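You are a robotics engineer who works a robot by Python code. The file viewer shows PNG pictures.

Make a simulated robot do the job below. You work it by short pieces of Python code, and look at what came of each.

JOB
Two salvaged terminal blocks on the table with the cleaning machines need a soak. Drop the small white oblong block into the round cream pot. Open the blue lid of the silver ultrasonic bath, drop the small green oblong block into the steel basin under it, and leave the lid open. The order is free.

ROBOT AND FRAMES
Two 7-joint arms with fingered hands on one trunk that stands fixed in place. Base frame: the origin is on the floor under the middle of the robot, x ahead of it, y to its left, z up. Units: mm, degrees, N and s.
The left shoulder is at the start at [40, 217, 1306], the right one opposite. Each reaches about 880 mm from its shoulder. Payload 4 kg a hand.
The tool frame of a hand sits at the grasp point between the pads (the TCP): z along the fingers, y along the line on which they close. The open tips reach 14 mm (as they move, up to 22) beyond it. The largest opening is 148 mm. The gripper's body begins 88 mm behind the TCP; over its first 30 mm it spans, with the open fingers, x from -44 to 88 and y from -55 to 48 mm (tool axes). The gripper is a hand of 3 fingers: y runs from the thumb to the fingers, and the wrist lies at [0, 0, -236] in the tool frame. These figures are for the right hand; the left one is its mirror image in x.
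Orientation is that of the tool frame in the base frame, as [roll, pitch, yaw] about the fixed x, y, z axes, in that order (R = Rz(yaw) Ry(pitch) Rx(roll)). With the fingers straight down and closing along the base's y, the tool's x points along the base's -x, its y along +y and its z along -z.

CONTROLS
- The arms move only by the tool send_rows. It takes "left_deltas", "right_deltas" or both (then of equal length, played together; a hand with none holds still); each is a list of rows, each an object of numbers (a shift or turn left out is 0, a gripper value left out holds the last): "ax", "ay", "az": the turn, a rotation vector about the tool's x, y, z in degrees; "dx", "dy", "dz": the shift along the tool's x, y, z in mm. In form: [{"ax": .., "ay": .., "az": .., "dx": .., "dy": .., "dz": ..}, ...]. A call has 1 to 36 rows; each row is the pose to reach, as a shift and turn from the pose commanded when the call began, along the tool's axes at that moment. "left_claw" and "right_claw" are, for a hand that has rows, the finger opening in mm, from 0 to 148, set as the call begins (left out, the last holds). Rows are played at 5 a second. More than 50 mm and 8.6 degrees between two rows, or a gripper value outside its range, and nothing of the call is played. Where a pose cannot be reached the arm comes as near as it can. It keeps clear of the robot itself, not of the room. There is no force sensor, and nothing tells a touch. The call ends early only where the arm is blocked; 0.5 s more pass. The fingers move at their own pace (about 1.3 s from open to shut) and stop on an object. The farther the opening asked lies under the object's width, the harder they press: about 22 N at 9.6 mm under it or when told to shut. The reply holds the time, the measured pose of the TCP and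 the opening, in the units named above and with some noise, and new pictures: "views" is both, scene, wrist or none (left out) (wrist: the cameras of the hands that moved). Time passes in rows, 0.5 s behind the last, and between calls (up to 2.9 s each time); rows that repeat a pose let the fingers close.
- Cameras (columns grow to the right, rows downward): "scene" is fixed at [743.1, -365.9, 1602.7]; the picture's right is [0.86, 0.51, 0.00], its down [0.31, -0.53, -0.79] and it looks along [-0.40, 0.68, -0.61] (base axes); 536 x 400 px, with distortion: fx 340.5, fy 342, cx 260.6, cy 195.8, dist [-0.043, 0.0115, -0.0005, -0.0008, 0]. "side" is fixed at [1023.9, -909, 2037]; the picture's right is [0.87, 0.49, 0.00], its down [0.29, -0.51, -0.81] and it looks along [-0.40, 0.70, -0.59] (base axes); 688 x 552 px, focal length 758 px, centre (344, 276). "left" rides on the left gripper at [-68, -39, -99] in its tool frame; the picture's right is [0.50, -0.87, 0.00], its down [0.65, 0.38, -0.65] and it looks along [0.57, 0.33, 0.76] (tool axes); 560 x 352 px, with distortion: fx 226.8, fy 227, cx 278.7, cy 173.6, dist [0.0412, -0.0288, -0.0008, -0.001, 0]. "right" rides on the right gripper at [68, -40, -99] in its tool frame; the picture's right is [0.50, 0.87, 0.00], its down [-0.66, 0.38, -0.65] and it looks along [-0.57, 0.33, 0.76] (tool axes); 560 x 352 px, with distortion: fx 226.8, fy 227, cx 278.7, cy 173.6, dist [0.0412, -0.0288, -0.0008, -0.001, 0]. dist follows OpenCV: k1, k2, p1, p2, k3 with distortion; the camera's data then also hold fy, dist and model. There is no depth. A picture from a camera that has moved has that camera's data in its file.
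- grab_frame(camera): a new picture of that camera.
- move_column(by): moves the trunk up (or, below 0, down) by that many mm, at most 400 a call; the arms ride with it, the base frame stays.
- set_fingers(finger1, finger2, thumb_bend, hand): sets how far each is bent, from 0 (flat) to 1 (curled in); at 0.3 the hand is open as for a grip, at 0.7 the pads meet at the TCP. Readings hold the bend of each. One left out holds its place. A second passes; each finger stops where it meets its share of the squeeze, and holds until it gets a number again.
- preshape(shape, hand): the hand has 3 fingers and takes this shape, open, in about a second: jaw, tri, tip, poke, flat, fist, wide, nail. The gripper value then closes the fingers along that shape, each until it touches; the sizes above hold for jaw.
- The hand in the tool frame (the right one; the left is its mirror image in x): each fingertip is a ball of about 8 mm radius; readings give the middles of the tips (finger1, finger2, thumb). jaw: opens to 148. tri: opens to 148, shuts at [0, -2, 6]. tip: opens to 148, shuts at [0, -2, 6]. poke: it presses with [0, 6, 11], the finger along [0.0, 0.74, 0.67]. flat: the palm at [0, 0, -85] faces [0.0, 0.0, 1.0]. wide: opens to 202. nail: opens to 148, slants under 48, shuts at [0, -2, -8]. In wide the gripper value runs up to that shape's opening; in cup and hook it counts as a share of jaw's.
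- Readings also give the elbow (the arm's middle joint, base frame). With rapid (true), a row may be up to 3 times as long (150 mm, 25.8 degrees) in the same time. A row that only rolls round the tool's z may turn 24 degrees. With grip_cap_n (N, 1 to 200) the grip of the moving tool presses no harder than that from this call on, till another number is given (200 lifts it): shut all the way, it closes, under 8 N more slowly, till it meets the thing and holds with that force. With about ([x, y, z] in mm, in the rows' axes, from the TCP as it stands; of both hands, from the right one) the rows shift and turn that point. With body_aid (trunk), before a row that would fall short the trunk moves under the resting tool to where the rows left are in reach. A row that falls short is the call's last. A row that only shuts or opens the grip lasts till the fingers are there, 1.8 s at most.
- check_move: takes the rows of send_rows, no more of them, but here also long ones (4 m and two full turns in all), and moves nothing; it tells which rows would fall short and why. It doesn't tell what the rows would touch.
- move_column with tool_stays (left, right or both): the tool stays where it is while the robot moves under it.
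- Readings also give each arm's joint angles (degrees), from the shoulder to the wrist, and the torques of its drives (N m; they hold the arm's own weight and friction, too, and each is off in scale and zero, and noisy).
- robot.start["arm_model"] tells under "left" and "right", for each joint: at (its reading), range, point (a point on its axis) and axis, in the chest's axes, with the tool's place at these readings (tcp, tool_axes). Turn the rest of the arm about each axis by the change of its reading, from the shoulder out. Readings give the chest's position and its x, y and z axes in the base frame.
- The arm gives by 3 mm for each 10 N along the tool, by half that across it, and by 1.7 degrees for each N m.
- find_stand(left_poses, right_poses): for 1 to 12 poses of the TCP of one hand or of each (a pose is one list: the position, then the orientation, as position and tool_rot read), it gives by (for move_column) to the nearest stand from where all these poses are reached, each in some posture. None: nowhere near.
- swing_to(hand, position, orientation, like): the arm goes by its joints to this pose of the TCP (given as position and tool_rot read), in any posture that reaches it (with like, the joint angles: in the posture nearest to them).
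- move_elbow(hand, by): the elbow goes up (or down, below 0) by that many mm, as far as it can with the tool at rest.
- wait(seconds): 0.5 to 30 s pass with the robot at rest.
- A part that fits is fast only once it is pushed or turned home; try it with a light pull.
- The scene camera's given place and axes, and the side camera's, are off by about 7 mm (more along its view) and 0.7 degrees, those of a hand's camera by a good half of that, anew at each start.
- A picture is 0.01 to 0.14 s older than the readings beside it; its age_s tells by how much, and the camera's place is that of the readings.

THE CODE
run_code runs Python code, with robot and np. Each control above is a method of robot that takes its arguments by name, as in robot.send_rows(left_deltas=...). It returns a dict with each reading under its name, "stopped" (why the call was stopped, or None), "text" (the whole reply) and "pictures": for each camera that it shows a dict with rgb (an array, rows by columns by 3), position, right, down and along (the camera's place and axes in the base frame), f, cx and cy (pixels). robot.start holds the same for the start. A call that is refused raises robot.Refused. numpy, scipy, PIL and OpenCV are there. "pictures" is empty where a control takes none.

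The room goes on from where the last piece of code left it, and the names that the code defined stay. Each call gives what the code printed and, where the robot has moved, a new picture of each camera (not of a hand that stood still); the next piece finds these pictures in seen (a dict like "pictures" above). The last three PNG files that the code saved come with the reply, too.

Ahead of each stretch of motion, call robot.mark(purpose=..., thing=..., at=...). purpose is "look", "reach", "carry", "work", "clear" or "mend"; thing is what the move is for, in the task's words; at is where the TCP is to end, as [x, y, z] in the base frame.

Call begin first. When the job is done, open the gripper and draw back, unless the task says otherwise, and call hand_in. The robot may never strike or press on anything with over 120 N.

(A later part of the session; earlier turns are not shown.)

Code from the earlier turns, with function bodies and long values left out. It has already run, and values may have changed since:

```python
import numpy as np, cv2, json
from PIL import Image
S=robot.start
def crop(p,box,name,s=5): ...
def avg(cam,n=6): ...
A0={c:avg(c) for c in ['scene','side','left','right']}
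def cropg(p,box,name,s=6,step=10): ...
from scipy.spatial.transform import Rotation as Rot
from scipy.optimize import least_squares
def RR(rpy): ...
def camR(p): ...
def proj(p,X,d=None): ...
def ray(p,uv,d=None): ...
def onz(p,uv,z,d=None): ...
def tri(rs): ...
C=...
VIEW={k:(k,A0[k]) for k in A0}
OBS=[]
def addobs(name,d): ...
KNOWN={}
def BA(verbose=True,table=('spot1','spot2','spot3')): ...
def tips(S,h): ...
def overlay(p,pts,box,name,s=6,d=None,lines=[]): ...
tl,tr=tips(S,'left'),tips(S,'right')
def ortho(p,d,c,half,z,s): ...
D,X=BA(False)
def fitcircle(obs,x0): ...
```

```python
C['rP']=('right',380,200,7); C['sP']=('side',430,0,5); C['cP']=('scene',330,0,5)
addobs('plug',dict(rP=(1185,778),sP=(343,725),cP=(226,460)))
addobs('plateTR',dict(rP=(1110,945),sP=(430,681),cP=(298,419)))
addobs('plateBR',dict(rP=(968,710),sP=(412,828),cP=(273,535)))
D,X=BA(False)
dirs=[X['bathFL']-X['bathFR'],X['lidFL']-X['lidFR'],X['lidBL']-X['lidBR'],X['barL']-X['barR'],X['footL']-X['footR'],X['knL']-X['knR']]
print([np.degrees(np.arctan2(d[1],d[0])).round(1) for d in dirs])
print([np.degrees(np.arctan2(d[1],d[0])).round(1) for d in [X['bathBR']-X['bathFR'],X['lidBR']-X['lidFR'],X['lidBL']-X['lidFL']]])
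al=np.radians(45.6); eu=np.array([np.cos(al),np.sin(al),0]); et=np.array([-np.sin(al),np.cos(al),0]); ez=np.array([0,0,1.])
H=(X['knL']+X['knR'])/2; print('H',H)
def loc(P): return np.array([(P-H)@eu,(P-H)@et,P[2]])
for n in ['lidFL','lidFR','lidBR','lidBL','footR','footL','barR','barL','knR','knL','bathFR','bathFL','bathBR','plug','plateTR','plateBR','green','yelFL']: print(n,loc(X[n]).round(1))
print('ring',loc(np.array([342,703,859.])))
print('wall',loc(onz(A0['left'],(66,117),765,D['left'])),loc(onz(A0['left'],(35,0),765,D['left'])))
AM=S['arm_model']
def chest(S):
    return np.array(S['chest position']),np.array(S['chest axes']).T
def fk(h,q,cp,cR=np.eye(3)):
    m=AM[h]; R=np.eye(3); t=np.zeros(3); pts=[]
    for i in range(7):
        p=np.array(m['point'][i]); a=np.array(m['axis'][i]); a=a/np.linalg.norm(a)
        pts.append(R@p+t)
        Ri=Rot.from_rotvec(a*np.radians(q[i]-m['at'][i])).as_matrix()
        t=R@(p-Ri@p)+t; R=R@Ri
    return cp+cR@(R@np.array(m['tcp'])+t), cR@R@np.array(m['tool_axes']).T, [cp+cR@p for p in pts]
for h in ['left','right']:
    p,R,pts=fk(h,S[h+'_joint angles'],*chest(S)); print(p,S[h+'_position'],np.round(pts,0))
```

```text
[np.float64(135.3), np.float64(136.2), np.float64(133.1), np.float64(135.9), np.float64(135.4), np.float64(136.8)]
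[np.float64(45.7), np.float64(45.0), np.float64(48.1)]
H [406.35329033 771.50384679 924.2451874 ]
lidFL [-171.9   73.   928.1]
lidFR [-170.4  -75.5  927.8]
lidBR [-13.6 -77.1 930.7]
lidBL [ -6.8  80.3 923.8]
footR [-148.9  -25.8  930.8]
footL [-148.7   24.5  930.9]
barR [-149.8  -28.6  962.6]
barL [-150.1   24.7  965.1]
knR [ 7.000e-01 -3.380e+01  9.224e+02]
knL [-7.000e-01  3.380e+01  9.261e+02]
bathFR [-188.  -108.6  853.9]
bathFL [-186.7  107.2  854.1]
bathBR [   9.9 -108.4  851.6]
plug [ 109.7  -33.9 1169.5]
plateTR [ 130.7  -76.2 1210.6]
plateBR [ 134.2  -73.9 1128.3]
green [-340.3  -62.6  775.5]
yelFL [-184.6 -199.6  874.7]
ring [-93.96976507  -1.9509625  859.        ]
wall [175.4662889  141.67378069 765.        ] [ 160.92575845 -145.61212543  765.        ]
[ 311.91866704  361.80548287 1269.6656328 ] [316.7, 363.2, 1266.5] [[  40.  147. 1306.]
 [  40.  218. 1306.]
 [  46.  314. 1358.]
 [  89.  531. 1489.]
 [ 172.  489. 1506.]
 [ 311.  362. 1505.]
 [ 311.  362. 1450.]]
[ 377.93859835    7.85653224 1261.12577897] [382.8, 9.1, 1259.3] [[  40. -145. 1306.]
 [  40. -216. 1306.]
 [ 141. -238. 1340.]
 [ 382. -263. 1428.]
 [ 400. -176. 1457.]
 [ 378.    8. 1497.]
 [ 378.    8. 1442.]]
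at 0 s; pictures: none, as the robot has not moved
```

```python
def rpy(R): return Rot.from_matrix(R).as_euler('xyz',degrees=True)
def W(u,t,z): return np.array([H[0],H[1],0])+u*eu+t*et+z*ez
def Rth(th):
    a=np.radians(th); z=np.sin(a)*eu-np.cos(a)*ez; y=np.cos(a)*eu+np.sin(a)*ez
    return np.c_[np.cross(y,z),y,z]
def Rdown(ydeg):
    a=np.radians(ydeg); y=np.array([np.cos(a),np.sin(a),0]); z=-ez
    return np.c_[np.cross(y,z),y,z]
def ik(h,p,R,q0,cp,w=0.02):
    lo,hi=np.array(AM[h]['range']).T
    def f(q):
        P,Q,_=fk(h,q,cp)
        return np.r_[P-p,Rot.from_matrix(Q@R.T).as_rotvec()*300,w*(q-q0)]
    s=least_squares(f,np.clip(q0,lo+2.1,hi-2.1),bounds=(lo+2,hi-2))
    return s.x,np.linalg.norm(s.fun[:6])
def interp(p0,R0,p1,R1,n):
    rv=Rot.from_matrix(R0.T@R1).as_rotvec()
    return [(p0+(p1-p0)*i/n,R0@Rot.from_rotvec(rv*i/n).as_matrix()) for i in range(1,n+1)]
q=np.array(S['left_joint angles']);
for j4 in [2,10,20,30]:
    q[3]=j4; pts=fk('left',q,np.zeros(3))[2]; print(j4,np.linalg.norm(pts[5]-pts[1]))
def lidpt(phi,a,b,t):
    f=np.radians(phi); return W(-a*np.cos(f)+b*np.sin(f),t,926+a*np.sin(f)+b*np.cos(f))
for dz in [-120,-190]:
    cp=np.array(S['chest position'])+[4.8,1.3,dz]
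    q=np.array(S['left_joint angles']); p=np.array(S['left_position'])+[0,0,dz]; R=RR(S['left_tool_rot'])
    way=[(W(-230,-58,945),Rth(78)),(lidpt(0,167,5,-58),Rth(78)),(lidpt(30,167,5,-58),Rth(62)),(lidpt(60,167,5,-58),Rth(42)),(lidpt(90,167,5,-58),Rth(22)),(lidpt(105,167,5,-58),Rth(20)),(W(-100,-58,1100),Rth(15)),(np.array([213,485,782.]),Rdown(75)),(W(-94,0,950),Rdown(60))]
    print('dz',dz)
    for P,Q in way:
        for a,b in interp(p,R,P,Q,6): q,e=ik('left',a,b,q,cp)
        p,R=P,Q; print(P.round(0),q.round(0),round(e,1),fk('left',q,cp)[2][3].round(0))
    q=np.array(S['right_joint angles']); p=np.array(S['right_position'])+[0,0,dz]; R=RR(S['right_tool_rot'])
    for P,Q in [(np.array([577,65,782.]),Rdown(157)),(np.array([352,281,850.]),Rdown(157))]:
        for a,b in interp(p,R,P,Q,8): q,e=ik('right',a,b,q,cp)
        p,R=P,Q; print('R',P.round(0),q.round(0),round(e,1),fk('right',q,cp)[2][3].round(0))
r=robot.find_stand(left_poses=[list(P)+list(rpy(Q)) for P,Q in way],right_poses=[[577,65,782]+list(rpy(Rdown(157))),[352,281,850]+list(rpy(Rdown(157)))])
print(r['text'] if isinstance(r,dict) else r)
```

```text
2 643.9691829119407
10 645.8527678345234
20 643.8631602407439
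30 637.0635079605556
dz -120
[287. 567. 945.] [ -43.  145.  -10.  138. -162.   90.  -45.] 190.3 [ 266.  432. 1386.]
[331. 612. 931.] [ -51.  145.  -13.  122. -162.   80.  -41.] 178.7 [ 292.  434. 1351.]
[ 348.  629. 1014.] [  96.  116.  -98.  129. -162.   70. -130.] 52.5 [ -86.  561. 1168.]
[ 392.  674. 1073.] [  53.  104.  -51.  111. -140.   80. -140.] 0.0 [   3.  579. 1241.]
[ 451.  734. 1093.] [ 147.   75. -145.   69. -120.   91. -170.] 20.5 [ 126.  567. 1268.]
[ 481.  765. 1086.] [ 138.   69. -145.   59. -110.   82. -170.] 40.1 [ 159.  555. 1278.]
[ 378.  659. 1100.] [ 161.   83. -145.   89. -136.  118. -170.] 32.7 [  88.  579. 1238.]
[213. 485. 782.] [  98.  102. -134.  125. -135.   73.  -96.] 0.0 [  -9.  580. 1158.]
[341. 704. 950.] [ 139.   87. -145.   70. -119.  103. -170.] 6.7 [  89.  582. 1201.]
R [577.  65. 782.] [  76.   -9. -101.   41. -119.   88.   49.] 0.0 [ 388. -126. 1095.]
R [352. 281. 850.] [  71.  -21.  -90.   76. -142.  105.   87.] 44.8 [ 358.  -55. 1082.]
dz -190
[287. 567. 945.] [ 132.  145. -111.  142. -162.   67. -162.] 88.8 [-157.  452.  918.]
[331. 612. 931.] [ 144.  145. -119.  130. -162.   59. -170.] 81.1 [-112.  450.  879.]
[ 348.  629. 1014.] [  62.  116.  -66.  133. -162.   73. -116.] 24.8 [ -68.  560. 1190.]
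[ 392.  674. 1073.] [  36.  109.  -28.  107. -131.   83. -146.] 0.0 [   4.  569. 1218.]
[ 451.  734. 1093.] [ -16.  122.    0.   67.  -90.   77. -170.] 27.4 [ 127.  529. 1294.]
[ 481.  765. 1086.] [ -26.  121.    7.   59.  -90.   75. -170.] 52.8 [ 156.  528. 1279.]
[ 378.  659. 1100.] [   2.  124.  -11.   83.  -90.   88. -170.] 9.9 [  66.  523. 1320.]
[213. 485. 782.] [  21.  108.  -62.  131. -119.   57.  -87.] 0.0 [  26.  574. 1205.]
[341. 704. 950.] [ -12.  111.  -11.   69.  -90.   91. -170.] 7.3 [  98.  562. 1232.]
R [577.  65. 782.] [  83.   -6. -100.   50. -118.   95.   51.] 0.0 [ 402. -146. 1070.]
R [352. 281. 850.] [  84.  -21.  -90.   79. -129.  104.   90.] 45.3 [ 373.  -55. 1082.]
by: None
at 0 s; pictures: scene, side
```

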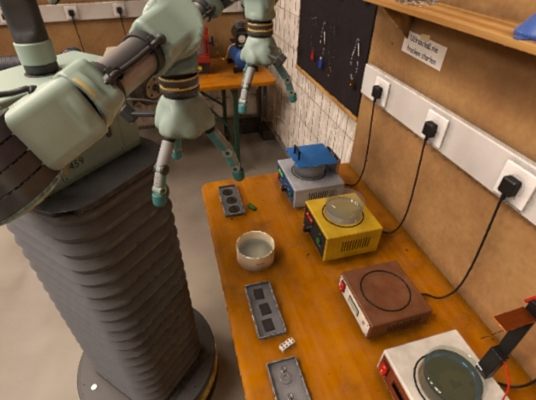

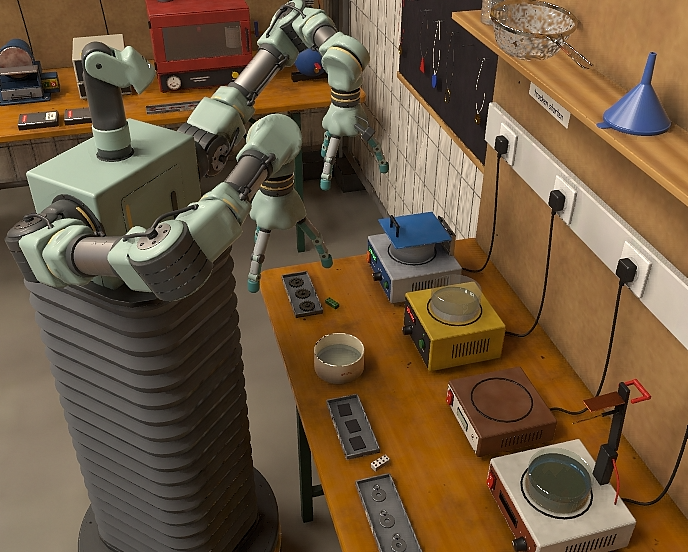

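```python
def rotm(a,t):
    K=np.array([[0,-a[2],a[1]],[a[2],0,-a[0]],[-a[1],a[0],0]]); return np.eye(3)+np.sin(t)*K+(1-np.cos(t))*K@K
def sp1(k,p,q):
    pp=p-k*(k@p); qq=q-k*(k@q); return np.arctan2(k@np.cross(pp,qq),pp@qq)
def sp2(k1,k2,p,q):
    c=k1@k2; a=(c*(k2@p)-k1@q)/(c*c-1); b=(c*(k1@q)-k2@p)/(c*c-1); n=np.cross(k1,k2)
    g=(p@p-a*a-b*b-2*a*b*c)/(n@n)
    if g<0: return []
    return [(sp1(k1,z,q),sp1(k2,p,z)) for z in [a*k1+b*k2+s*np.sqrt(g)*n for s in (1,-1)]]
def sph(k1,k2,k3,R):
    out=[]
    for t1,t2 in sp2(k1,k2,k3,R@k3):
        M=(rotm(k1,t1)@rotm(k2,t2)).T@R; v=np.cross(k3,k2); out.append((t1,t2,sp1(k3,v,M@v)))
    return out
wrap=lambda x:(x+180)%360-180
PRE={}
for h in ['left','right']:
    m=AM[h]; ax=[np.array(a)/np.linalg.norm(a) for a in m['axis']]; pt=np.array(m['point'])
    j=np.linspace(13,144,263); wv=np.array([pt[3]+rotm(ax[3],np.radians(x-m['at'][3]))@(pt[5]-pt[3])-pt[1] for x in j])
    PRE[h]=(ax,pt,j,np.linalg.norm(wv,axis=1))
def allik(h,P,Q,cp,step=10,marg=3):
    m=AM[h]; ax,pt,j,L=PRE[h]; at=np.array(m['at']); lo,hi=np.array(m['range']).T
    Rt=Q@np.array(m['tool_axes']); w=P-cp+Rt@(pt[5]-np.array(m['tcp']))-pt[1]; d=np.linalg.norm(w)
    if d>L.max() or d<L.min(): return []
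    j4=np.interp(d,L[::-1],j[::-1]); R4=rotm(ax[3],np.radians(j4-at[3])); w0=pt[3]+R4@(pt[5]-pt[3])-pt[1]; e0=pt[3]-pt[1]
    a=w0/np.linalg.norm(w0); b=e0-a*(a@e0); b/=np.linalg.norm(b); F0=np.c_[a,b,np.cross(a,b)]
    n=w/d; up=ez-n*n[2]; up/=np.linalg.norm(up); out=[]
    for s in range(-180,180,step):
        bb=rotm(n,np.radians(s))@up; Rs=np.c_[n,bb,np.cross(n,bb)]@F0.T
        for t in sph(ax[0],ax[1],ax[2],Rs):
            qa=at[:3]+np.degrees(t); qa=np.array([wrap(x-(l+u)/2)+(l+u)/2 for x,l,u in zip(qa,lo,hi)])
            if (qa<lo[:3]+marg).any() or (qa>hi[:3]-marg).any(): continue
            for t2 in sph(ax[4],ax[5],ax[6],(Rs@R4).T@Rt):
                q=np.r_[qa,j4,wrap(at[4:]+np.degrees(t2))]
                if (q[4:]>lo[4:]+marg).all() and (q[4:]<hi[4:]-marg).all(): out.append((s,q,cp+pt[1]+Rs@e0))
    return out
cp0=np.array(S['chest position'])+[4.8,1.3,0]
def show(h,P,Q,dz,step=20):
    sol=allik(h,P,Q,cp0+[0,0,dz],step)
    for s,q,e in sol: print('   ',s,q.round(0),e.round(0))
    if not sol: print('    none')
for dz in [0,-150]:
  for th in [75,55,40]:
    print('dz',dz,'th',th); show('left',lidpt(0,167,5,-58),Rth(th),dz)
```

```text
23. 118.  41. -71. 103.] [ -29.  565. 1211.]
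    -60 [  97.   98. -138.  118.   34.  -63.  121.] [  18.  583. 1282.]
    -40 [-21. 100. -34. 118.  25. -58. 143.] [  83.  582. 1339.]
    -20 [-47. 113. -23. 118.  14. -56. 167.] [ 159.  560. 1377.]
    0 [ -59.  126.  -26.  118.    6.  -58. -167.] [ 236.  520. 1390.]
    0 [-59. 126. -26. 118. 154.  58. -18.] [ 236.  520. 1390.]
    40 [ 100.   28.  141.  118.   -2.  -72. -119.] [ 356.  409. 1339.]
    40 [100.  28. 141. 118. 138.  72.  21.] [ 356.  409. 1339.]
    60 [ 89.  18. 132. 118.  -0. -81. -96.] [ 385.  350. 1282.]
    60 [ 89.  18. 132. 118. 134.  81.  37.] [ 385.  350. 1282.]
    80 [ 77.   9. 121. 118.   4. -90. -75.] [ 389.  300. 1211.]
    80 [ 77.   9. 121. 118. 131.  90.  52.] [ 389.  300. 1211.]
    100 [ 63.   2. 109. 118.  11. -99. -53.] [ 365.  263. 1135.]
    100 [ 63.   2. 109. 118. 131.  99.  66.] [ 365.  263. 1135.]
    120 [  49.   -1.   96.  118.   20. -106.  -32.] [ 318.  244. 1064.]
    120 [ 49.  -1.  96. 118. 133. 106.  81.] [ 318.  244. 1064.]
    140 [  34.   -0.   82.  118.   29. -111.  -11.] [ 253.  246. 1006.]
    140 [ 34.  -0.  82. 118. 137. 111.  97.] [ 253.  246. 1006.]
    160 [  20.    3.   69.  118.   37. -112.    9.] [177. 268. 969.]
    160 [ 20.   3.  69. 118. 144. 112. 115.] [177. 268. 969.]
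dz -150 th 75
    -180 [  2.   5.  61. 135.  39. -79.  12.] [ 75. 275. 796.]
    -160 [-11.  14.  51. 135.  30. -74.  31.] [ -2. 327. 810.]
    -140 [-23.  24.  43. 135.  21. -71.  53.] [-61. 389. 850.]
    -120 [-35.  37.  36. 135.  13. -73.  76.] [-96. 452. 911.]
    -120 [ -35.   37.   36.  135.  153.   73. -144.] [-96. 452. 911.]
    -120 [ 145.  143. -144.  135.   13.  -73.   76.] [-96. 452. 911.]
    -120 [ 145.  143. -144.  135.  153.   73. -144.] [-96. 452. 911.]
    -100 [-47.  50.  33. 135.   7. -77. 100.] [-101.  509.  986.]
    -100 [ -47.   50.   33.  135.  144.   77. -124.] [-101.  509.  986.]
    -80 [-63.  63.  34. 135.   5. -85. 123.] [ -77.  553. 1066.]
    -80 [ -63.   63.   34.  135.  136.   85. -106.] [ -77.  553. 1066.]
    -60 [  87.  105. -130.  135.    6.  -94.  145.] [ -26.  578. 1141.]
    -60 [  87.  105. -130.  135.  130.   94.  -91.] [ -26.  578. 1141.]
    -40 [  12.  101.  -69.  135.   11. -104.  168.] [  46.  582. 1203.]
    -40 [ 12. 101. -69. 135. 125. 104. -77.] [  46.  582. 1203.]
    -20 [ 147.   68.  143.  135.   18. -114. -168.] [ 129.  565. 1243.]
    -20 [147.  68. 143. 135. 123. 114. -63.] [ 129.  565. 1243.]
    -20 [ -33.  112.  -37.  135.   18. -114. -168.] [ 129.  565. 1243.]
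    -20 [-33. 112. -37. 135. 123. 114. -63.] [ 129.  565. 1243.]
    0 [ -53.  125.  -32.  135.   27. -123. -144.] [ 215.  527. 1257.]
    0 [-53. 125. -32. 135. 122. 123. -49.] [ 215.  527. 1257.]
    40 [ 103.   29.  140.  135.   47. -133.  -98.] [ 352.  413. 1203.]
    40 [103.  29. 140. 135. 130. 133. -15.] [ 352.  413. 1203.]
    60 [  91.   18.  133.  135.   54. -131.  -78.] [ 386.  350. 1141.]
    60 [ 91.  18. 133. 135. 139. 131.   6.] [ 386.  350. 1141.]
    80 [  78.    8.  123.  135.   57. -125.  -62.] [ 392.  293. 1066.]
    80 [ 78.   8. 123. 135. 149. 125.  30.] [ 392.  293. 1066.]
    100 [  64.    0.  112.  135.   58. -117.  -47.] [367. 250. 986.]
    100 [ 64.   0. 112. 135. 159. 117.  54.] [367. 250. 986.]
    120 [  48.   -4.   99.  135.   56. -107.  -34.] [316. 224. 911.]
    140 [ 33.  -5.  86. 135.  52. -97. -20.] [245. 220. 850.]
    160 [ 17.  -2.  73. 135.  46. -87.  -5.] [161. 237. 810.]
dz -150 th 55
    -180 [  11.   17.   58.  135.   56. -127.   39.] [124. 353. 825.]
    -180 [ 11.  17.  58. 135. 146. 127. 129.] [124. 353. 825.]
    -160 [  -3.   27.   51.  135.   57. -119.   54.] [ 46. 404. 841.]
    -160 [ -3.  27.  51. 135. 157. 119. 153.] [ 46. 404. 841.]
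    -140 [ -17.   37.   46.  135.   56. -110.   68.] [-17. 458. 886.]
    -140 [ 163.  143. -134.  135.   56. -110.   68.] [-17. 458. 886.]
    -120 [ -33.   49.   44.  135.   53. -100.   82.] [-58. 507. 955.]
    -120 [ 147.  131. -136.  135.   53. -100.   82.] [-58. 507. 955.]
    -100 [-52.  60.  48. 135.  47. -90.  97.] [ -73.  546. 1040.]
    -100 [ 128.  120. -132.  135.   47.  -90.   97.] [ -73.  546. 1040.]
    -80 [  97.  111. -117.  135.   41.  -82.  113.] [ -59.  569. 1130.]
    -60 [ 49. 108. -83. 135.  33. -75. 132.] [ -18.  575. 1215.]
    -40 [  7. 114. -56. 135.  24. -72. 153.] [  45.  562. 1284.]
    -20 [162.  56. 134. 135. 155.  72. -45.] [ 123.  532. 1329.]
    -20 [-18. 124. -46. 135. 155.  72. -45.] [ 123.  532. 1329.]
    0 [ 144.   44.  136.  135.    9.  -76. -161.] [ 205.  489. 1345.]
    0 [144.  44. 136. 135. 146.  76. -24.] [ 205.  489. 1345.]
    0 [ -36.  136.  -44.  135.    9.  -76. -161.] [ 205.  489. 1345.]
    0 [-36. 136. -44. 135. 146.  76. -24.] [ 205.  489. 1345.]
    20 [ 130.   33.  133.  135.    6.  -83. -138.] [ 282.  437. 1329.]
    20 [130.  33. 133. 135. 138.  83.  -6.] [ 282.  437. 1329.]
    40 [ 116.   23.  127.  135.    6.  -91. -115.] [ 346.  384. 1284.]
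    40 [116.  23. 127. 135. 132.  91.  11.] [ 346.  384. 1284.]
    60 [ 102.   14.  119.  135.    9. -101.  -92.] [ 387.  334. 1215.]
    60 [102.  14. 119. 135. 127. 101.  25.] [ 387.  334. 1215.]
    80 [  87.    8.  110.  135.   16. -111.  -69.] [ 402.  296. 1130.]
    80 [ 87.   8. 110. 135. 124. 111.  39.] [ 402.  296. 1130.]
    100 [  72.    4.   99.  135.   25. -120.  -45.] [ 388.  272. 1040.]
    100 [ 72.   4.  99. 135. 123. 120.  53.] [ 388.  272. 1040.]
    120 [  56.    3.   88.  135.   35. -128.  -21.] [347. 266. 955.]
    120 [ 56.   3.  88. 135. 124. 128.  68.] [347. 266. 955.]
    140 [  40.    5.   77.  135.   45. -132.    2.] [284. 279. 886.]
    140 [ 40.   5.  77. 135. 129. 132.  86.] [284. 279. 886.]
    160 [  25.   10.   66.  135.   52. -131.   22.] [206. 309. 841.]
    160 [ 25.  10.  66. 135. 136. 131. 106.] [206. 309. 841.]
dz -150 th 40
    -160 [   4.   36.   48.  129.   89. -154.   82.] [ 84. 451. 876.]
    -160 [  4.  36.  48. 129. 138. 154. 131.] [ 84. 451. 876.]
    -140 [ -11.   47.   45.  129.   84. -134.   85.] [ 20. 499. 922.]
    -120 [ -29.   57.   47.  129.   79. -115.   89.] [-25. 539. 992.]
    -120 [ 151.  123. -133.  129.   79. -115.   89.] [-25. 539. 992.]
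    -100 [-56.  67.  58. 129.  74. -97.  94.] [ -45.  565. 1077.]
    -100 [ 124.  113. -122.  129.   74.  -97.   94.] [ -45.  565. 1077.]
    -80 [ 81. 108. -94. 129.  67. -79. 102.] [ -39.  575. 1169.]
    -80 [  81.  108.  -94.  129. -158.   79. -123.] [ -39.  575. 1169.]
    -60 [ 35. 111. -62. 129.  57. -63. 113.] [  -6.  568. 1255.]
    -60 [  35.  111.  -62.  129. -157.   63. -101.] [  -6.  568. 1255.]
    -40 [  5. 121. -48. 129.  43. -49. 131.] [  49.  544. 1325.]
    -20 [166.  49. 135. 129.  21. -41. 158.] [ 120.  507. 1370.]
    -20 [-14. 131. -45. 129.  21. -41. 158.] [ 120.  507. 1370.]
    0 [ 150.   38.  133.  129.   -3.  -41. -168.] [ 197.  460. 1386.]
    0 [150.  38. 133. 129. 156.  41.  -9.] [ 197.  460. 1386.]
    0 [ -30.  142.  -47.  129.   -3.  -41. -168.] [ 197.  460. 1386.]
    0 [-30. 142. -47. 129. 156.  41.  -9.] [ 197.  460. 1386.]
    20 [ 136.   28.  128.  129.  -18.  -50. -137.] [ 273.  409. 1370.]
    20 [136.  28. 128. 129. 135.  50.  17.] [ 273.  409. 1370.]
    40 [ 122.   19.  121.  129.  -23.  -64. -111.] [ 337.  362. 1325.]
    40 [122.  19. 121. 129. 122.  64.  34.] [ 337.  362. 1325.]
    60 [108.  12. 112. 129. -21. -81. -90.] [ 382.  322. 1255.]
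    60 [108.  12. 112. 129. 112.  81.  44.] [ 382.  322. 1255.]
    80 [ 93.   7. 102. 129. -14. -99. -68.] [ 403.  295. 1169.]
    80 [ 93.   7. 102. 129. 106.  99.  52.] [ 403.  295. 1169.]
    100 [  77.    6.   91.  129.   -1. -117.  -44.] [ 396.  285. 1077.]
    100 [ 77.   6.  91. 129. 100. 117.  57.] [ 396.  285. 1077.]
    120 [  62.    7.   80.  129.   18. -136.  -16.] [363. 292. 992.]
    120 [ 62.   7.  80. 129.  96. 136.  61.] [363. 292. 992.]
    140 [  46.   11.   70.  129.   46. -157.   19.] [308. 316. 922.]
    140 [ 46.  11.  70. 129.  91. 157.  63.] [308. 316. 922.]
at 0 s; pictures: none, as the robot has not moved
```

```python
def Rgen(th,yaw,roll=0):
    return Rot.from_rotvec(ez*np.radians(yaw)).as_matrix()@Rth(th)@Rot.from_rotvec([0,0,np.radians(roll)]).as_matrix()
def br(h,P,Q,dz,sg=1,step=10):
    return [(s,q,e) for s,q,e in allik(h,P,Q,cp0+[0,0,dz],step) if q[5]*sg>0 and -110<=s<=10 and q[2]<100]
print('start',[(s,q.round(0)) for s,q,e in br('left',np.array(S['left_position']),RR(S['left_tool_rot']),0)])
for dz in [0,-130]:
  for th in [45,60,75]:
    for yaw in [-15,-30,-45,-60]:
        sol=br('left',lidpt(0,155,-20,58),Rgen(th,yaw,-60),dz,step=15)
        print(dz,th,yaw,' | '.join('%d:%s'%(s,q[[0,2,4,5,6]].round(0).astype(int).tolist()) for s,q,e in sol))
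```

```text
start [(-110, array([ 115.,   73.,  -77.,  124., -126.,  154.,  -97.])), (-100, array([ 140.,   72., -108.,  124., -111.,  136.,  -87.])), (-100, array([ -40.,  108.,   72.,  124., -111.,  136.,  -87.])), (-90, array([ 160.,   68., -133.,  124., -101.,  122.,  -83.])), (-90, array([ -20.,  112.,   47.,  124., -101.,  122.,  -83.])), (-80, array([ -9., 118.,  30., 124., -92., 110., -82.])), (-70, array([ -3., 124.,  18., 124., -83.,  99., -83.])), (-60, array([  0., 132.,  10., 124., -75.,  89., -85.])), (-50, array([  2., 139.,   2., 124., -67.,  80., -88.]))]
0 45 -15 -105:[-46, 46, -142, 48, -124] | -105:[134, -134, -142, 48, -124] | -90:[-55, 41, -142, 36, -107] | -90:[125, -139, -142, 36, -107] | -75:[114, -142, -150, 26, -83] | -45:[85, -137, 154, 21, -4] | -30:[54, -119, 132, 29, 24] | -15:[1, -78, 121, 39, 39] | 0:[-41, -49, 115, 51, 49]
0 45 -30 -105:[-46, 49, -115, 49, -159] | -105:[134, -131, -115, 49, -159] | -90:[-55, 44, -105, 35, -152] | -90:[125, -136, -105, 35, -152] | -75:[114, -140, -93, 21, -148] | -60:[103, -141, -68, 8, -157] | -45:[87, -139, 65, 8, 79] | -30:[62, -127, 82, 21, 64] | -15:[16, -93, 87, 35, 61] | 0:[-33, -56, 90, 49, 60]
0 45 -45 -105:[-44, 49, -99, 59, 169] | -105:[136, -131, -99, 59, 169] | -90:[-53, 44, -82, 47, 169] | -90:[127, -136, -82, 47, 169] | -75:[-63, 39, -61, 36, 163] | -75:[117, -141, -61, 36, 163] | -60:[106, -143, -32, 28, 147] | -45:[92, -143, 4, 26, 120] | -30:[70, -134, 34, 32, 96] | -15:[23, -100, 52, 42, 81] | 0:[-35, -55, 63, 54, 72]
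0 45 -60 -105:[-39, 46, -93, 75, 142] | -105:[141, -134, -93, 75, 142] | -90:[-47, 40, -75, 65, 141] | -90:[133, -140, -75, 65, 141] | -75:[-56, 34, -56, 56, 136] | -15:[26, -102, 26, 57, 88] | 0:[-55, -35, 40, 65, 78]
0 60 -15 -105:[-45, 43, -137, 24, -124] | -90:[-53, 37, -159, 15, -87] | -90:[127, -143, -159, 15, -87] | -75:[-61, 31, 153, 15, -30] | -15:[55, -133, 108, 61, 32] | 0:[-54, -36, 107, 73, 37]
0 60 -30 -75:[-60, 34, -19, 12, 137] | 0:[-34, -56, 85, 68, 49]
0 60 -45 -105:[-41, 47, -74, 54, 146] | -105:[139, -133, -74, 54, 146] | -90:[-49, 40, -54, 45, 139] | -90:[131, -140, -54, 45, 139] | -75:[-56, 33, -29, 39, 126]
0 60 -60 -105:[-34, 43, -75, 79, 121] | -105:[146, -137, -75, 79, 121] | -90:[-40, 34, -57, 72, 117] | -75:[-46, 25, -39, 68, 111] | -60:[-50, 15, -21, 66, 103] | -45:[-52, 3, -3, 67, 94] | -30:[-51, -12, 13, 71, 84] | -15:[-36, -41, 27, 77, 76] | 0:[16, -106, 39, 84, 69]
0 75 -15 -105:[-42, 40, -39, 5, 143] | -90:[-48, 31, 71, 12, 39] | -75:[-54, 23, 83, 25, 29] | -60:[-58, 15, 87, 39, 26] | -45:[-62, 6, 90, 53, 26] | -30:[-62, -6, 92, 66, 26] | -15:[-50, -29, 94, 80, 27] | 0:[27, -117, 96, 93, 28]
0 75 -30 -105:[-40, 44, -45, 33, 132] | -90:[-47, 35, -14, 29, 111] | -75:[-52, 26, 18, 31, 87] | -60:[-57, 17, 41, 39, 68] | -45:[-61, 8, 56, 49, 56] | -30:[-61, -4, 65, 61, 49] | -15:[-54, -24, 72, 74, 44] | 0:[-10, -80, 77, 87, 41]
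0 75 -45 -105:[-36, 43, -52, 62, 118] | -105:[144, -137, -52, 62, 118] | -90:[-42, 34, -33, 57, 110] | -75:[-46, 24, -12, 56, 99] | -60:[-50, 13, 7, 58, 87] | -45:[-52, 1, 23, 64, 77] | -30:[-50, -14, 36, 71, 67] | -15:[-39, -38, 47, 81, 60] | 0:[-11, -79, 56, 91, 54]
0 75 -60 -105:[-22, 33, -66, 97, 96] | -90:[-25, 21, -49, 94, 93] | -75:[-26, 8, -34, 93, 89] | -60:[-26, -7, -18, 93, 84] | -45:[-24, -23, -4, 95, 80] | -30:[-20, -42, 10, 98, 74] | -15:[-12, -64, 23, 102, 70] | 0:[-3, -87, 35, 107, 65]
-130 45 -15 -105:[-59, 65, -138, 63, -121] | -105:[121, -115, -138, 63, -121] | -90:[106, -114, -134, 49, -107] | -75:[89, -110, -134, 35, -90] | -60:[70, -105, -145, 23, -66] | -30:[26, -87, 139, 21, 27] | -15:[4, -78, 119, 32, 49] | 0:[-16, -72, 110, 46, 60]
-130 45 -30 -105:[-59, 68, -116, 61, -149] | -105:[121, -112, -116, 61, -149] | -90:[106, -112, -106, 45, -143] | -75:[90, -110, -94, 30, -139] | -60:[72, -106, -76, 15, -142] | -45:[52, -100, 12, 6, 142] | -30:[30, -92, 71, 18, 84] | -15:[9, -84, 79, 32, 75] | 0:[-12, -77, 82, 48, 71]
-130 45 -45 -60:[73, -106, -39, 31, 163] | -45:[53, -101, -4, 28, 136] | -30:[32, -93, 27, 32, 109] | -15:[10, -85, 46, 43, 91] | 0:[-11, -78, 57, 56, 79]
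-130 45 -60 -105:[-57, 67, -93, 81, 155] | -105:[123, -113, -93, 81, 155] | -90:[109, -113, -76, 69, 154] | -75:[93, -111, -57, 59, 148] | -60:[74, -107, -36, 52, 138] | -45:[54, -101, -14, 50, 124] | -30:[31, -92, 7, 52, 108] | -15:[8, -83, 24, 58, 93] | 0:[-13, -76, 37, 68, 81]
-130 60 -15 -105:[-56, 60, -140, 41, -115] | -105:[124, -120, -140, 41, -115] | -90:[111, -122, -148, 30, -92] | -60:[82, -120, 155, 23, -15] | -45:[63, -114, 130, 31, 13] | -30:[40, -104, 118, 43, 28] | -15:[14, -91, 111, 56, 36] | 0:[-12, -77, 106, 70, 42]
-130 60 -30 -105:[-57, 64, -102, 41, -158] | -105:[123, -116, -102, 41, -158] | -90:[111, -119, -89, 26, -156] | -75:[97, -120, -63, 12, -167] | -60:[83, -119, 39, 8, 100] | -45:[66, -116, 72, 22, 67] | -30:[45, -109, 79, 37, 59] | -15:[21, -98, 82, 52, 56] | 0:[-5, -85, 83, 67, 53]
-130 60 -45 -105:[-56, 65, -80, 56, 167] | -105:[124, -115, -80, 56, 167] | -90:[112, -118, -61, 44, 161] | -75:[99, -120, -36, 36, 147] | -60:[84, -120, -5, 33, 124] | -45:[68, -117, 22, 37, 101] | -30:[48, -111, 41, 47, 84] | -15:[24, -100, 52, 59, 72] | 0:[-3, -87, 60, 72, 64]
-130 60 -60 -105:[-53, 63, -76, 77, 141] | -105:[127, -117, -76, 77, 141] | -90:[115, -120, -58, 68, 136] | -75:[103, -122, -39, 62, 127] | -60:[88, -122, -19, 59, 116] | -45:[71, -119, 0, 61, 103] | -30:[50, -112, 16, 66, 90] | -15:[24, -100, 29, 74, 78] | 0:[-6, -84, 39, 85, 69]
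-130 75 -15 -105:[-53, 54, -143, 18, -108] | -75:[106, -133, 124, 22, -2] | -60:[94, -134, 110, 35, 13] | -45:[79, -133, 104, 49, 20] | -30:[59, -125, 100, 63, 24] | -15:[30, -108, 98, 78, 26] | 0:[-9, -81, 96, 93, 28]
-130 75 -30 -90:[117, -127, -33, 17, 148] | -75:[106, -130, 24, 17, 97] | -60:[94, -133, 55, 28, 68] | -45:[80, -132, 67, 42, 55] | -30:[63, -128, 73, 57, 49] | -15:[39, -116, 76, 72, 44] | 0:[4, -94, 77, 87, 41]
-130 75 -45 -105:[-51, 59, -57, 53, 143] | -105:[129, -121, -57, 53, 143] | -90:[-62, 54, -35, 46, 132] | -90:[118, -126, -35, 46, 132] | -75:[108, -130, -10, 43, 115] | -60:[97, -133, 13, 46, 96] | -45:[84, -134, 31, 54, 81] | -30:[68, -132, 43, 65, 69] | -15:[45, -122, 51, 77, 60] | 0:[9, -99, 57, 91, 52]
-130 75 -60 -105:[-47, 57, -60, 81, 124] | -105:[133, -123, -60, 81, 124] | -90:[-56, 51, -43, 75, 117] | -90:[124, -129, -43, 75, 117] | -75:[115, -135, -25, 73, 108] | -60:[104, -139, -9, 73, 98] | -45:[93, -142, 6, 77, 87] | -30:[78, -141, 19, 83, 77] | -15:[55, -132, 29, 92, 68] | 0:[8, -98, 37, 103, 59]
at 0 s; pictures: none, as the robot has not moved
```

```python
# cage frame: y' runs from the two lifting tips (thumb, finger2) to the guard tip (finger1)
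tipsL=np.array(S['left_fingertips']); print(tipsL)
ROLL=-60
Rc=Rgen(0,0,ROLL); print('y dir',np.degrees(np.arctan2(Rc[1,1],Rc[0,1])),[loc(H+Rc@t).round(0)[:2] for t in tipsL])
HZ=926.
def cage(phi,th,s,w,yaw=0,t=-1,b=-9.5,edge=171):
    r=8+w/2; Rp=Rgen(th,yaw); ball=lidpt(phi,edge-s,b,t)
    return ball+Rp[:,1]*r/2-Rp[:,2]*6, Rgen(th,yaw,ROLL)
for dz in [0,-60,-130]:
    for phi,th,s,b in [(0,40,-35,-18),(0,40,12,-18),(0,32,10,-18),(20,35,14,-11),(45,28,20,-9.5),(70,20,30,-9.5),(90,18,42,-9.5),(103,18,60,-9.5)]:
        P,Q=cage(phi,th,s,90,b=b)
        sol=[x for x in br('left',P,Q,dz,step=15) if x[1][4]<0]
        print(dz,phi,th,P.round(0),' | '.join('%d:%s'%(s,q[[0,1,2,3,4,5,6]].round(0).astype(int).tolist()) for s,q,e in sol if q[2]>-100))
```

```text
[[-70.7  41.2   5.6]
 [ 71.8  40.6   5.9]
 [  0.3 -81.7   6.6]]
y dir 105.6 [array([82.,  0.]), array([-42.,  71.]), array([-41., -71.])]
0 0 40 [274. 635. 930.] 
0 0 40 [307. 669. 930.] 
0 0 32 [308. 670. 927.] -90:[-49, 63, 34, 106, -157, 69, -83] | -45:[23, 100, -73, 106, -159, 39, -30]
0 20 35 [314. 676. 989.] -105:[-43, 58, 45, 111, -161, 84, -98] | -90:[-60, 66, 49, 111, -155, 72, -83] | -60:[59, 105, -93, 111, -151, 49, -50] | -45:[19, 107, -66, 111, -156, 39, -30]
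0 45 28 [ 342.  704. 1044.] -105:[-40, 70, 49, 100, -149, 93, -107] | -75:[68, 102, -84, 100, -128, 64, -84] | -60:[29, 106, -58, 100, -119, 50, -75] | -45:[5, 112, -46, 100, -112, 35, -65] | -30:[-11, 119, -43, 100, -106, 21, -55] | -15:[-24, 127, -44, 100, -110, 6, -35]
0 70 20 [ 383.  746. 1070.] -105:[-2, 81, 14, 75, -142, 98, -121] | -90:[-37, 88, 36, 75, -126, 85, -113] | -75:[1, 96, -14, 75, -111, 72, -107] | -60:[-11, 104, -16, 75, -95, 60, -104] | -45:[-19, 112, -21, 75, -78, 48, -105] | -30:[-27, 119, -27, 75, -57, 38, -112] | -15:[-34, 126, -33, 75, -29, 31, -127]
0 90 18 [ 417.  781. 1069.] -105:[54, 78, -41, 53, -138, 95, -131] | -90:[82, 81, -83, 53, -121, 85, -126] | -60:[-51, 106, 23, 53, -88, 67, -121] | -45:[-46, 111, 5, 53, -70, 59, -123] | -30:[-47, 117, -9, 53, -50, 52, -128] | -15:[-49, 123, -20, 53, -29, 48, -137] | 0:[-54, 128, -30, 53, -7, 48, -148]
0 103 18 [ 434.  799. 1050.] -105:[66, 72, -54, 38, -134, 89, -137] | -90:[79, 73, -81, 38, -118, 82, -133]
-60 0 40 [274. 635. 930.] 
-60 0 40 [307. 669. 930.] 
-60 0 32 [308. 670. 927.] -105:[-43, 59, 45, 111, -159, 87, -100] | -90:[-60, 66, 50, 111, -152, 74, -85] | -60:[57, 105, -91, 111, -146, 49, -54] | -45:[19, 107, -65, 111, -149, 38, -35]
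-60 20 35 [314. 676. 989.] -105:[-50, 63, 57, 114, -157, 91, -99] | -75:[77, 109, -94, 114, -143, 63, -71] | -60:[44, 111, -75, 114, -141, 50, -56] | -45:[18, 115, -60, 114, -144, 37, -37] | -30:[-1, 121, -53, 114, -156, 27, -11]
-60 45 28 [ 342.  704. 1044.] -105:[-52, 74, 65, 100, -146, 98, -109] | -90:[88, 103, -88, 100, -133, 83, -98] | -75:[50, 106, -62, 100, -122, 68, -89] | -60:[24, 112, -49, 100, -111, 53, -81] | -45:[7, 119, -45, 100, -100, 38, -76] | -30:[-6, 126, -45, 100, -86, 23, -74] | -15:[-17, 133, -47, 100, -52, 9, -93]
-60 70 20 [ 383.  746. 1070.] -105:[4, 86, 11, 75, -140, 104, -124] | -90:[13, 94, -11, 75, -124, 91, -116] | -75:[2, 102, -12, 75, -108, 78, -111] | -60:[-6, 109, -18, 75, -92, 65, -109] | -45:[-13, 117, -24, 75, -74, 54, -111] | -30:[-20, 124, -30, 75, -53, 45, -118] | -15:[-28, 130, -37, 75, -28, 39, -131] | 0:[-35, 136, -45, 75, -1, 38, -149]
-60 90 18 [ 417.  781. 1069.] -105:[80, 79, -65, 53, -138, 101, -134] | -75:[-46, 104, 34, 53, -104, 82, -126] | -60:[-38, 109, 13, 53, -87, 73, -125] | -45:[-37, 115, -2, 53, -69, 65, -127] | -30:[-38, 121, -15, 53, -50, 59, -132] | -15:[-42, 126, -25, 53, -30, 56, -140] | 0:[-47, 131, -36, 53, -9, 55, -150]
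-60 103 18 [ 434.  799. 1050.] -105:[83, 73, -69, 38, -135, 96, -140] | -90:[98, 74, -97, 38, -118, 89, -136] | -60:[-60, 111, 33, 38, -85, 75, -133] | -45:[-55, 115, 14, 38, -67, 70, -135] | -30:[-54, 119, -1, 38, -49, 65, -139] | -15:[-55, 123, -14, 38, -31, 63, -144] | 0:[-58, 127, -27, 38, -12, 62, -151]
-130 0 40 [274. 635. 930.] -60:[55, 117, -86, 129, -160, 56, -44]
-130 0 40 [307. 669. 930.] -105:[-53, 60, 59, 120, -161, 88, -96] | -75:[79, 112, -97, 120, -152, 63, -65] | -60:[49, 113, -79, 120, -153, 51, -47] | -45:[23, 116, -66, 120, -159, 41, -26]
-130 0 32 [308. 670. 927.] -105:[-52, 64, 60, 114, -154, 94, -101] | -75:[72, 110, -89, 114, -138, 65, -74] | -60:[42, 112, -71, 114, -134, 51, -61] | -45:[18, 117, -59, 114, -135, 37, -44] | -30:[-1, 123, -53, 114, -144, 25, -21]
-130 20 35 [314. 676. 989.] -105:[-62, 67, 75, 116, -150, 97, -101] | -90:[88, 111, -88, 116, -141, 81, -88] | -75:[60, 113, -72, 116, -133, 66, -76] | -60:[36, 118, -61, 116, -128, 51, -63] | -45:[18, 124, -55, 116, -126, 36, -49] | -30:[3, 130, -53, 116, -133, 22, -28]
-130 45 28 [ 342.  704. 1044.] -105:[104, 102, -87, 99, -142, 105, -112] | -90:[62, 105, -57, 99, -127, 88, -102] | -75:[37, 111, -45, 99, -114, 73, -95] | -60:[21, 119, -41, 99, -101, 57, -90] | -45:[9, 126, -42, 99, -86, 42, -89] | -30:[-2, 133, -45, 99, -66, 29, -94] | -15:[-12, 140, -50, 99, -30, 19, -119]
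-130 70 20 [ 383.  746. 1070.] -105:[-33, 93, 51, 71, -139, 111, -129] | -90:[-1, 100, 6, 71, -121, 97, -122] | -75:[-1, 108, -7, 71, -105, 85, -117] | -60:[-5, 115, -16, 71, -88, 73, -116] | -45:[-10, 122, -24, 71, -70, 63, -118] | -30:[-16, 129, -32, 71, -50, 54, -125] | -15:[-23, 135, -40, 71, -28, 49, -136] | 0:[-30, 141, -48, 71, -6, 49, -150]
-130 90 18 [ 417.  781. 1069.] -105:[112, 77, -94, 47, -138, 108, -140] | -90:[-48, 105, 53, 47, -120, 99, -135] | -75:[-37, 109, 28, 47, -103, 90, -132] | -60:[-32, 114, 10, 47, -86, 82, -132] | -45:[-32, 119, -5, 47, -68, 75, -134] | -30:[-34, 125, -17, 47, -50, 70, -138] | -15:[-37, 129, -29, 47, -32, 67, -144] | 0:[-41, 134, -39, 47, -14, 66, -152]
-130 103 18 [ 434.  799. 1050.] -105:[105, 70, -87, 32, -136, 103, -146] | -75:[-57, 112, 46, 32, -102, 90, -141] | -60:[-52, 115, 27, 32, -85, 85, -140] | -45:[-49, 119, 10, 32, -68, 80, -142] | -30:[-49, 122, -5, 32, -51, 77, -144] | -15:[-50, 126, -18, 32, -34, 75, -149] | 0:[-52, 129, -31, 32, -17, 74, -154]
at 0 s; pictures: none, as the robot has not moved
```

```python
def tilt(R,deg,dirdeg):
    a=np.radians(dirdeg); d=np.array([np.cos(a),np.sin(a),0]); return Rot.from_rotvec(np.cross(-ez,d)*np.radians(deg)).as_matrix()@R
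def line(h,P,Q,dz,lo=-110,hi=110):
    return ' | '.join('%d:%s'%(s,q.round(0).astype(int).tolist()) for s,q,e in allik(h,np.array(P,float),Q,cp0+[0,0,dz],15) if q[5]>0 and q[4]<0 and lo<=s<=hi and (q[2]>-110 if h=='left' else q[2]<0))
print(line('right',S['right_position'],RR(S['right_tool_rot']),0))
for dz in [-120,-160]:
    print('dz',dz)
    print('white',line('right',[577,65,782],Rdown(80),dz))
    for tl_ in [0,15,25]:
        print('pot',tl_,line('right',[352,281,835],tilt(Rdown(110),tl_,100),dz))
    print('green',line('left',[213,485,782],Rdown(75),dz))
    print('basin',line('left',W(-94,0,925),tilt(Rdown(100),5,45),dz))
    for th,yaw in [(36,0),(33,0),(36,-8)]:
        P,Q=cage(0,th,0,98,yaw,b=-28)
        print('lid',th,yaw,line('left',P,Q,dz)); print('hover',line('left',P-70*Q[:,2],Q,dz))
```

```text
15:[155, -4, -138, 104, -34, 66, 121] | 30:[148, 3, -127, 104, -51, 72, 133] | 45:[139, 9, -116, 104, -67, 82, 141] | 60:[129, 12, -103, 104, -81, 95, 146] | 75:[119, 13, -90, 104, -96, 109, 146] | 90:[108, 12, -76, 104, -113, 127, 141] | 105:[98, 8, -64, 104, -137, 152, 128]
dz -120
white 45:[87, -15, -138, 41, -72, 69, 128] | 60:[83, -12, -124, 41, -89, 76, 129] | 75:[79, -10, -111, 41, -106, 83, 128] | 90:[75, -9, -97, 41, -123, 90, 125] | 105:[70, -9, -84, 41, -140, 98, 120]
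pot 0 
pot 15 
pot 25 75:[85, -18, -112, 81, -104, 51, 156] | 90:[77, -15, -102, 81, -118, 64, 151] | 105:[68, -14, -92, 81, -131, 77, 143]
green -105:[-38, 53, 30, 125, -161, 118, -133] | -90:[-49, 63, 30, 125, -148, 100, -117] | -45:[6, 100, -57, 125, -129, 51, -78] | -30:[-28, 108, -34, 125, -130, 36, -62] | -15:[-43, 118, -29, 125, -142, 22, -38]
basin -105:[-2, 80, 13, 75, -143, 115, -136] | -90:[-24, 87, 22, 75, -125, 101, -127] | -75:[0, 95, -14, 75, -109, 87, -122] | -60:[-13, 103, -15, 75, -92, 75, -119] | -45:[-21, 111, -20, 75, -75, 63, -121] | -30:[-28, 118, -26, 75, -56, 54, -127] | -15:[-35, 125, -32, 75, -34, 48, -137] | 0:[137, 49, 141, 75, -10, 46, -152] | 0:[-43, 131, -39, 75, -10, 46, -152]
lid 36 0 -105:[-51, 59, 56, 119, -159, 90, -98] | -75:[81, 111, -100, 119, -149, 64, -67] | -60:[50, 111, -81, 119, -148, 51, -51] | -45:[22, 114, -66, 119, -153, 40, -31]
hover -105:[-63, 59, 73, 129, -156, 99, -97] | -105:[117, 121, -107, 129, -156, 99, -97] | -90:[94, 119, -97, 129, -148, 83, -82] | -75:[70, 118, -84, 129, -144, 68, -68] | -60:[47, 121, -74, 129, -143, 54, -52] | -45:[26, 125, -66, 129, -148, 41, -33]
lid 33 0 -105:[-50, 61, 56, 116, -157, 93, -100] | -75:[79, 110, -97, 116, -144, 65, -71] | -60:[47, 111, -78, 116, -141, 51, -56] | -45:[20, 115, -63, 116, -144, 39, -38] | -30:[0, 120, -55, 116, -156, 28, -12]
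hover -105:[-63, 61, 74, 126, -153, 101, -99] | -105:[117, 119, -106, 126, -153, 101, -99] | -90:[93, 117, -94, 126, -144, 84, -85] | -75:[67, 117, -81, 126, -138, 69, -72] | -60:[44, 120, -70, 126, -136, 54, -58] | -45:[24, 125, -63, 126, -138, 39, -41] | -30:[8, 130, -60, 126, -150, 27, -16]
lid 36 -8 -105:[-53, 58, 59, 117, -152, 84, -106] | -75:[82, 113, -101, 117, -142, 57, -77] | -60:[53, 113, -85, 117, -143, 44, -60] | -45:[26, 115, -70, 117, -151, 32, -38]
hover -105:[115, 123, -105, 126, -148, 91, -105] | -90:[94, 121, -96, 126, -141, 75, -92] | -75:[71, 121, -86, 126, -137, 60, -78] | -60:[50, 123, -77, 126, -137, 45, -63] | -45:[30, 126, -71, 126, -144, 32, -42]
dz -160
white 45:[92, -14, -136, 47, -72, 71, 130] | 60:[88, -10, -122, 47, -90, 78, 131] | 75:[83, -8, -109, 47, -107, 86, 130] | 90:[78, -7, -96, 47, -124, 95, 126] | 105:[73, -7, -82, 47, -141, 104, 121]
pot 0 
pot 15 
pot 25 75:[90, -17, -109, 84, -103, 55, 156] | 90:[81, -15, -99, 84, -116, 68, 151] | 105:[72, -14, -89, 84, -130, 81, 143]
green -105:[-41, 56, 37, 129, -158, 123, -132] | -90:[-56, 65, 40, 129, -144, 103, -116] | -60:[56, 102, -93, 129, -127, 68, -92] | -45:[9, 106, -56, 129, -123, 51, -81] | -30:[163, 66, 139, 129, -123, 35, -67] | -30:[-17, 114, -41, 129, -123, 35, -67] | -15:[147, 57, 143, 129, -132, 20, -45] | -15:[-33, 123, -37, 129, -132, 20, -45]
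basin -105:[-1, 83, 15, 75, -143, 119, -138] | -90:[46, 92, -46, 75, -125, 105, -129] | -75:[2, 99, -14, 75, -107, 91, -124] | -60:[-8, 107, -17, 75, -91, 79, -122] | -45:[-16, 114, -23, 75, -73, 68, -124] | -30:[-23, 121, -29, 75, -54, 58, -129] | -15:[-31, 128, -36, 75, -34, 52, -140] | 0:[142, 46, 137, 75, -12, 51, -154] | 0:[-38, 134, -43, 75, -12, 51, -154]
lid 36 0 -105:[-57, 62, 65, 120, -156, 94, -99] | -90:[99, 114, -102, 120, -148, 79, -84] | -75:[71, 113, -87, 120, -143, 65, -70] | -60:[44, 115, -72, 120, -141, 51, -55] | -45:[21, 120, -62, 120, -144, 39, -36] | -30:[3, 126, -57, 120, -157, 28, -10]
hover -105:[110, 118, -96, 129, -151, 102, -98] | -90:[86, 119, -84, 129, -142, 85, -84] | -75:[62, 121, -73, 129, -136, 68, -71] | -60:[42, 125, -66, 129, -134, 53, -57] | -45:[25, 130, -62, 129, -136, 38, -40] | -30:[10, 136, -60, 129, -150, 26, -15]
lid 33 0 -105:[-56, 64, 66, 118, -153, 96, -101] | -90:[98, 113, -101, 118, -144, 81, -87] | -75:[69, 112, -84, 118, -138, 66, -74] | -60:[41, 115, -69, 118, -134, 51, -60] | -45:[20, 120, -60, 118, -134, 37, -44] | -30:[2, 126, -55, 118, -145, 25, -20]
hover -105:[109, 117, -94, 126, -148, 104, -100] | -90:[84, 117, -81, 126, -138, 86, -87] | -75:[60, 120, -70, 126, -131, 70, -75] | -60:[40, 125, -63, 126, -127, 53, -63] | -45:[24, 130, -59, 126, -126, 38, -49] | -30:[9, 136, -58, 126, -134, 23, -27]
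lid 36 -8 -105:[-58, 61, 68, 118, -149, 88, -106] | -90:[98, 116, -102, 118, -141, 73, -93] | -75:[72, 115, -88, 118, -136, 58, -79] | -60:[47, 117, -75, 118, -135, 44, -64] | -45:[24, 120, -66, 118, -140, 31, -44] | -30:[6, 125, -60, 118, -161, 21, -11]
hover -105:[108, 121, -94, 126, -143, 94, -106] | -90:[86, 121, -84, 126, -135, 77, -93] | -75:[65, 123, -76, 126, -129, 61, -81] | -60:[45, 127, -69, 126, -127, 45, -68] | -45:[28, 131, -66, 126, -130, 30, -51] | -30:[13, 136, -64, 126, -152, 17, -18]
at 0 s; pictures: none, as the robot has not moved
```

```python
W0=98
P_in,Q_lid=cage(0,34,0,W0,b=-28)
P_hov=P_in-75*Q_lid[:,2]
robot.mark(purpose='reach',thing='blue lid',at=P_hov.round(0).tolist())
r=robot.move_column(by=-150); print(r['text']); last=r
CMD={h:(np.array(r[h+'_position']),RR(r[h+'_tool_rot'])) for h in ['left','right']}
def mkrows(h,poses):
    p0,R0=CMD[h]; rows=[]
    for P,Q in poses:
        d=R0.T@(P-p0); a=np.degrees(Rot.from_matrix(R0.T@Q).as_rotvec())
        rows.append(dict(zip(['dx','dy','dz','ax','ay','az'],[round(float(v),3) for v in np.r_[d,a]])))
    return rows
def steps(h,poses):
    pp=[CMD[h]]+list(poses)
    return np.array([[np.linalg.norm(b[0]-a[0]),np.degrees(Rot.from_matrix(a[1].T@b[1]).magnitude())] for a,b in zip(pp[:-1],pp[1:])])
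def ease(n): 
    x=np.arange(1,n+1)/n; return 0.75*(1-np.cos(np.pi*x))/2+0.25*x
def bez(pts,s):
    pts=[np.array(p,float) for p in pts]
    while len(pts)>1: pts=[a+(b-a)*s for a,b in zip(pts[:-1],pts[1:])]
    return pts[0]
def slerp(R0,R1,s): return R0@Rot.from_rotvec(Rot.from_matrix(R0.T@R1).as_rotvec()*s).as_matrix()
def curve(h,pts,Q,n,rot_span=(0,1)):
    p0,R0=CMD[h]; g=np.linspace(0,1,200); c=np.array([bez([p0]+list(pts),s) for s in g]); L=np.r_[0,np.cumsum(np.linalg.norm(np.diff(c,axis=0),axis=1))]
    out=[]
    for s in ease(n):
        k=np.clip((s-rot_span[0])/(rot_span[1]-rot_span[0]),0,1)
        out.append((bez([p0]+list(pts),np.interp(s*L[-1],L,g)),slerp(R0,Q,k)))
    return out
def chk(h,poses):
    print('max step',steps(h,poses).max(0).round(1))
    r=robot.check_move(**{h+'_deltas':mkrows(h,poses)}); print(r['text'])
def go(h,poses,claw=None,**kw):
    global last
    a={h+'_deltas':mkrows(h,poses)}
    if claw is not None: a[h+'_claw']=claw
    r=robot.send_rows(**a,**kw); last=r
    if r['stopped']: print('STOPPED',r['stopped']); CMD[h]=(np.array(r[h+'_position']),RR(r[h+'_tool_rot']))
    else: CMD[h]=poses[-1]
    print('\n'.join(l for l in r['text'].split('\n') if not l.startswith('right' if h=='left' else 'left')))
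    print('err',(np.array(r[h+'_position'])-poses[-1][0]).round(1),np.degrees(Rot.from_matrix(RR(r[h+'_tool_rot'])@poses[-1][1].T).as_rotvec()).round(2))
    return r
pa=curve('left',[P_hov+[0,-30,90],P_hov],Q_lid,12)
def lidpose(phi,th,e_or_s,w):
    Rp=Rgen(th,0); y,z=Rp[:,1],Rp[:,2]; r=8+w/2; dl=phi+th-90
    if dl<0: ball=lidpt(phi,171,-1.5,-1)+e_or_s*z-9*y
    else: ball=lidpt(phi,171-e_or_s,-10.5,-1)
    return ball+y*r/2-z*6,Rgen(th,0,ROLL)
pb=[(P_in,Q_lid)]+[lidpose(*a,W0) for a in [(0,34,16),(15,33,18),(30,30,20),(45,27,22),(60,24,24),(75,21,34),(88,19,47),(97,18,58),(105,18,68)]]
chk('left',pa+pb)
```

```text
t: 2.5
left_position: [316.1, 363.2, 1116.0]
left_tool_rot: [-179.8, 0.0, -179.7]
left_width: 148.1
left_shape: jaw
left_bend: [0.3, 0.3, 0.3]
left_fingertips: [[-70.7, 41.2, 5.6], [71.8, 40.6, 5.9], [0.3, -81.7, 6.6]]
left_joint angles: [-7.4, 118.5, 28.9, 123.3, -90.8, 109.2, -82.5]
left_joint torques: [5.12, 11.71, 6.08, -1.8, -0.18, -0.2, 0.12]
left_elbow: [89.3, 530.2, 1338.2]
right_position: [381.4, 9.0, 1108.9]
right_tool_rot: [180.0, -0.1, 179.9]
right_width: 148.0
right_shape: jaw
right_bend: [0.3, 0.3, 0.3]
right_fingertips: [[71.1, 40.8, 6.7], [-70.6, 41.1, 6.4], [-0.3, -81.5, 6.0]]
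right_joint angles: [108.5, 12.0, -76.1, 104.1, -113.1, 127.5, 141.3]
right_joint torques: [14.48, 2.52, 5.41, -0.41, -0.01, 0.1, -0.09]
right_elbow: [382.3, -265.1, 1275.5]
trunk travel left (down, up): [-325.0, 181.0]
chest position: [4.2, 0.9, 1155.4]
chest axes: [[1.0, 0.0, -0.0033], [0.0, 1.0, -0.0016], [0.0033, 0.0016, 1.0]]
max step [75.   4.4]
every row is in reach
left fingertips at the last pose, as now bent (base frame): [[493.0, 856.0, 1064.0], [360.0, 823.0, 1026.0], [461.0, 723.0, 1026.0]]
at 2 s; pictures: scene, right, left, side
```

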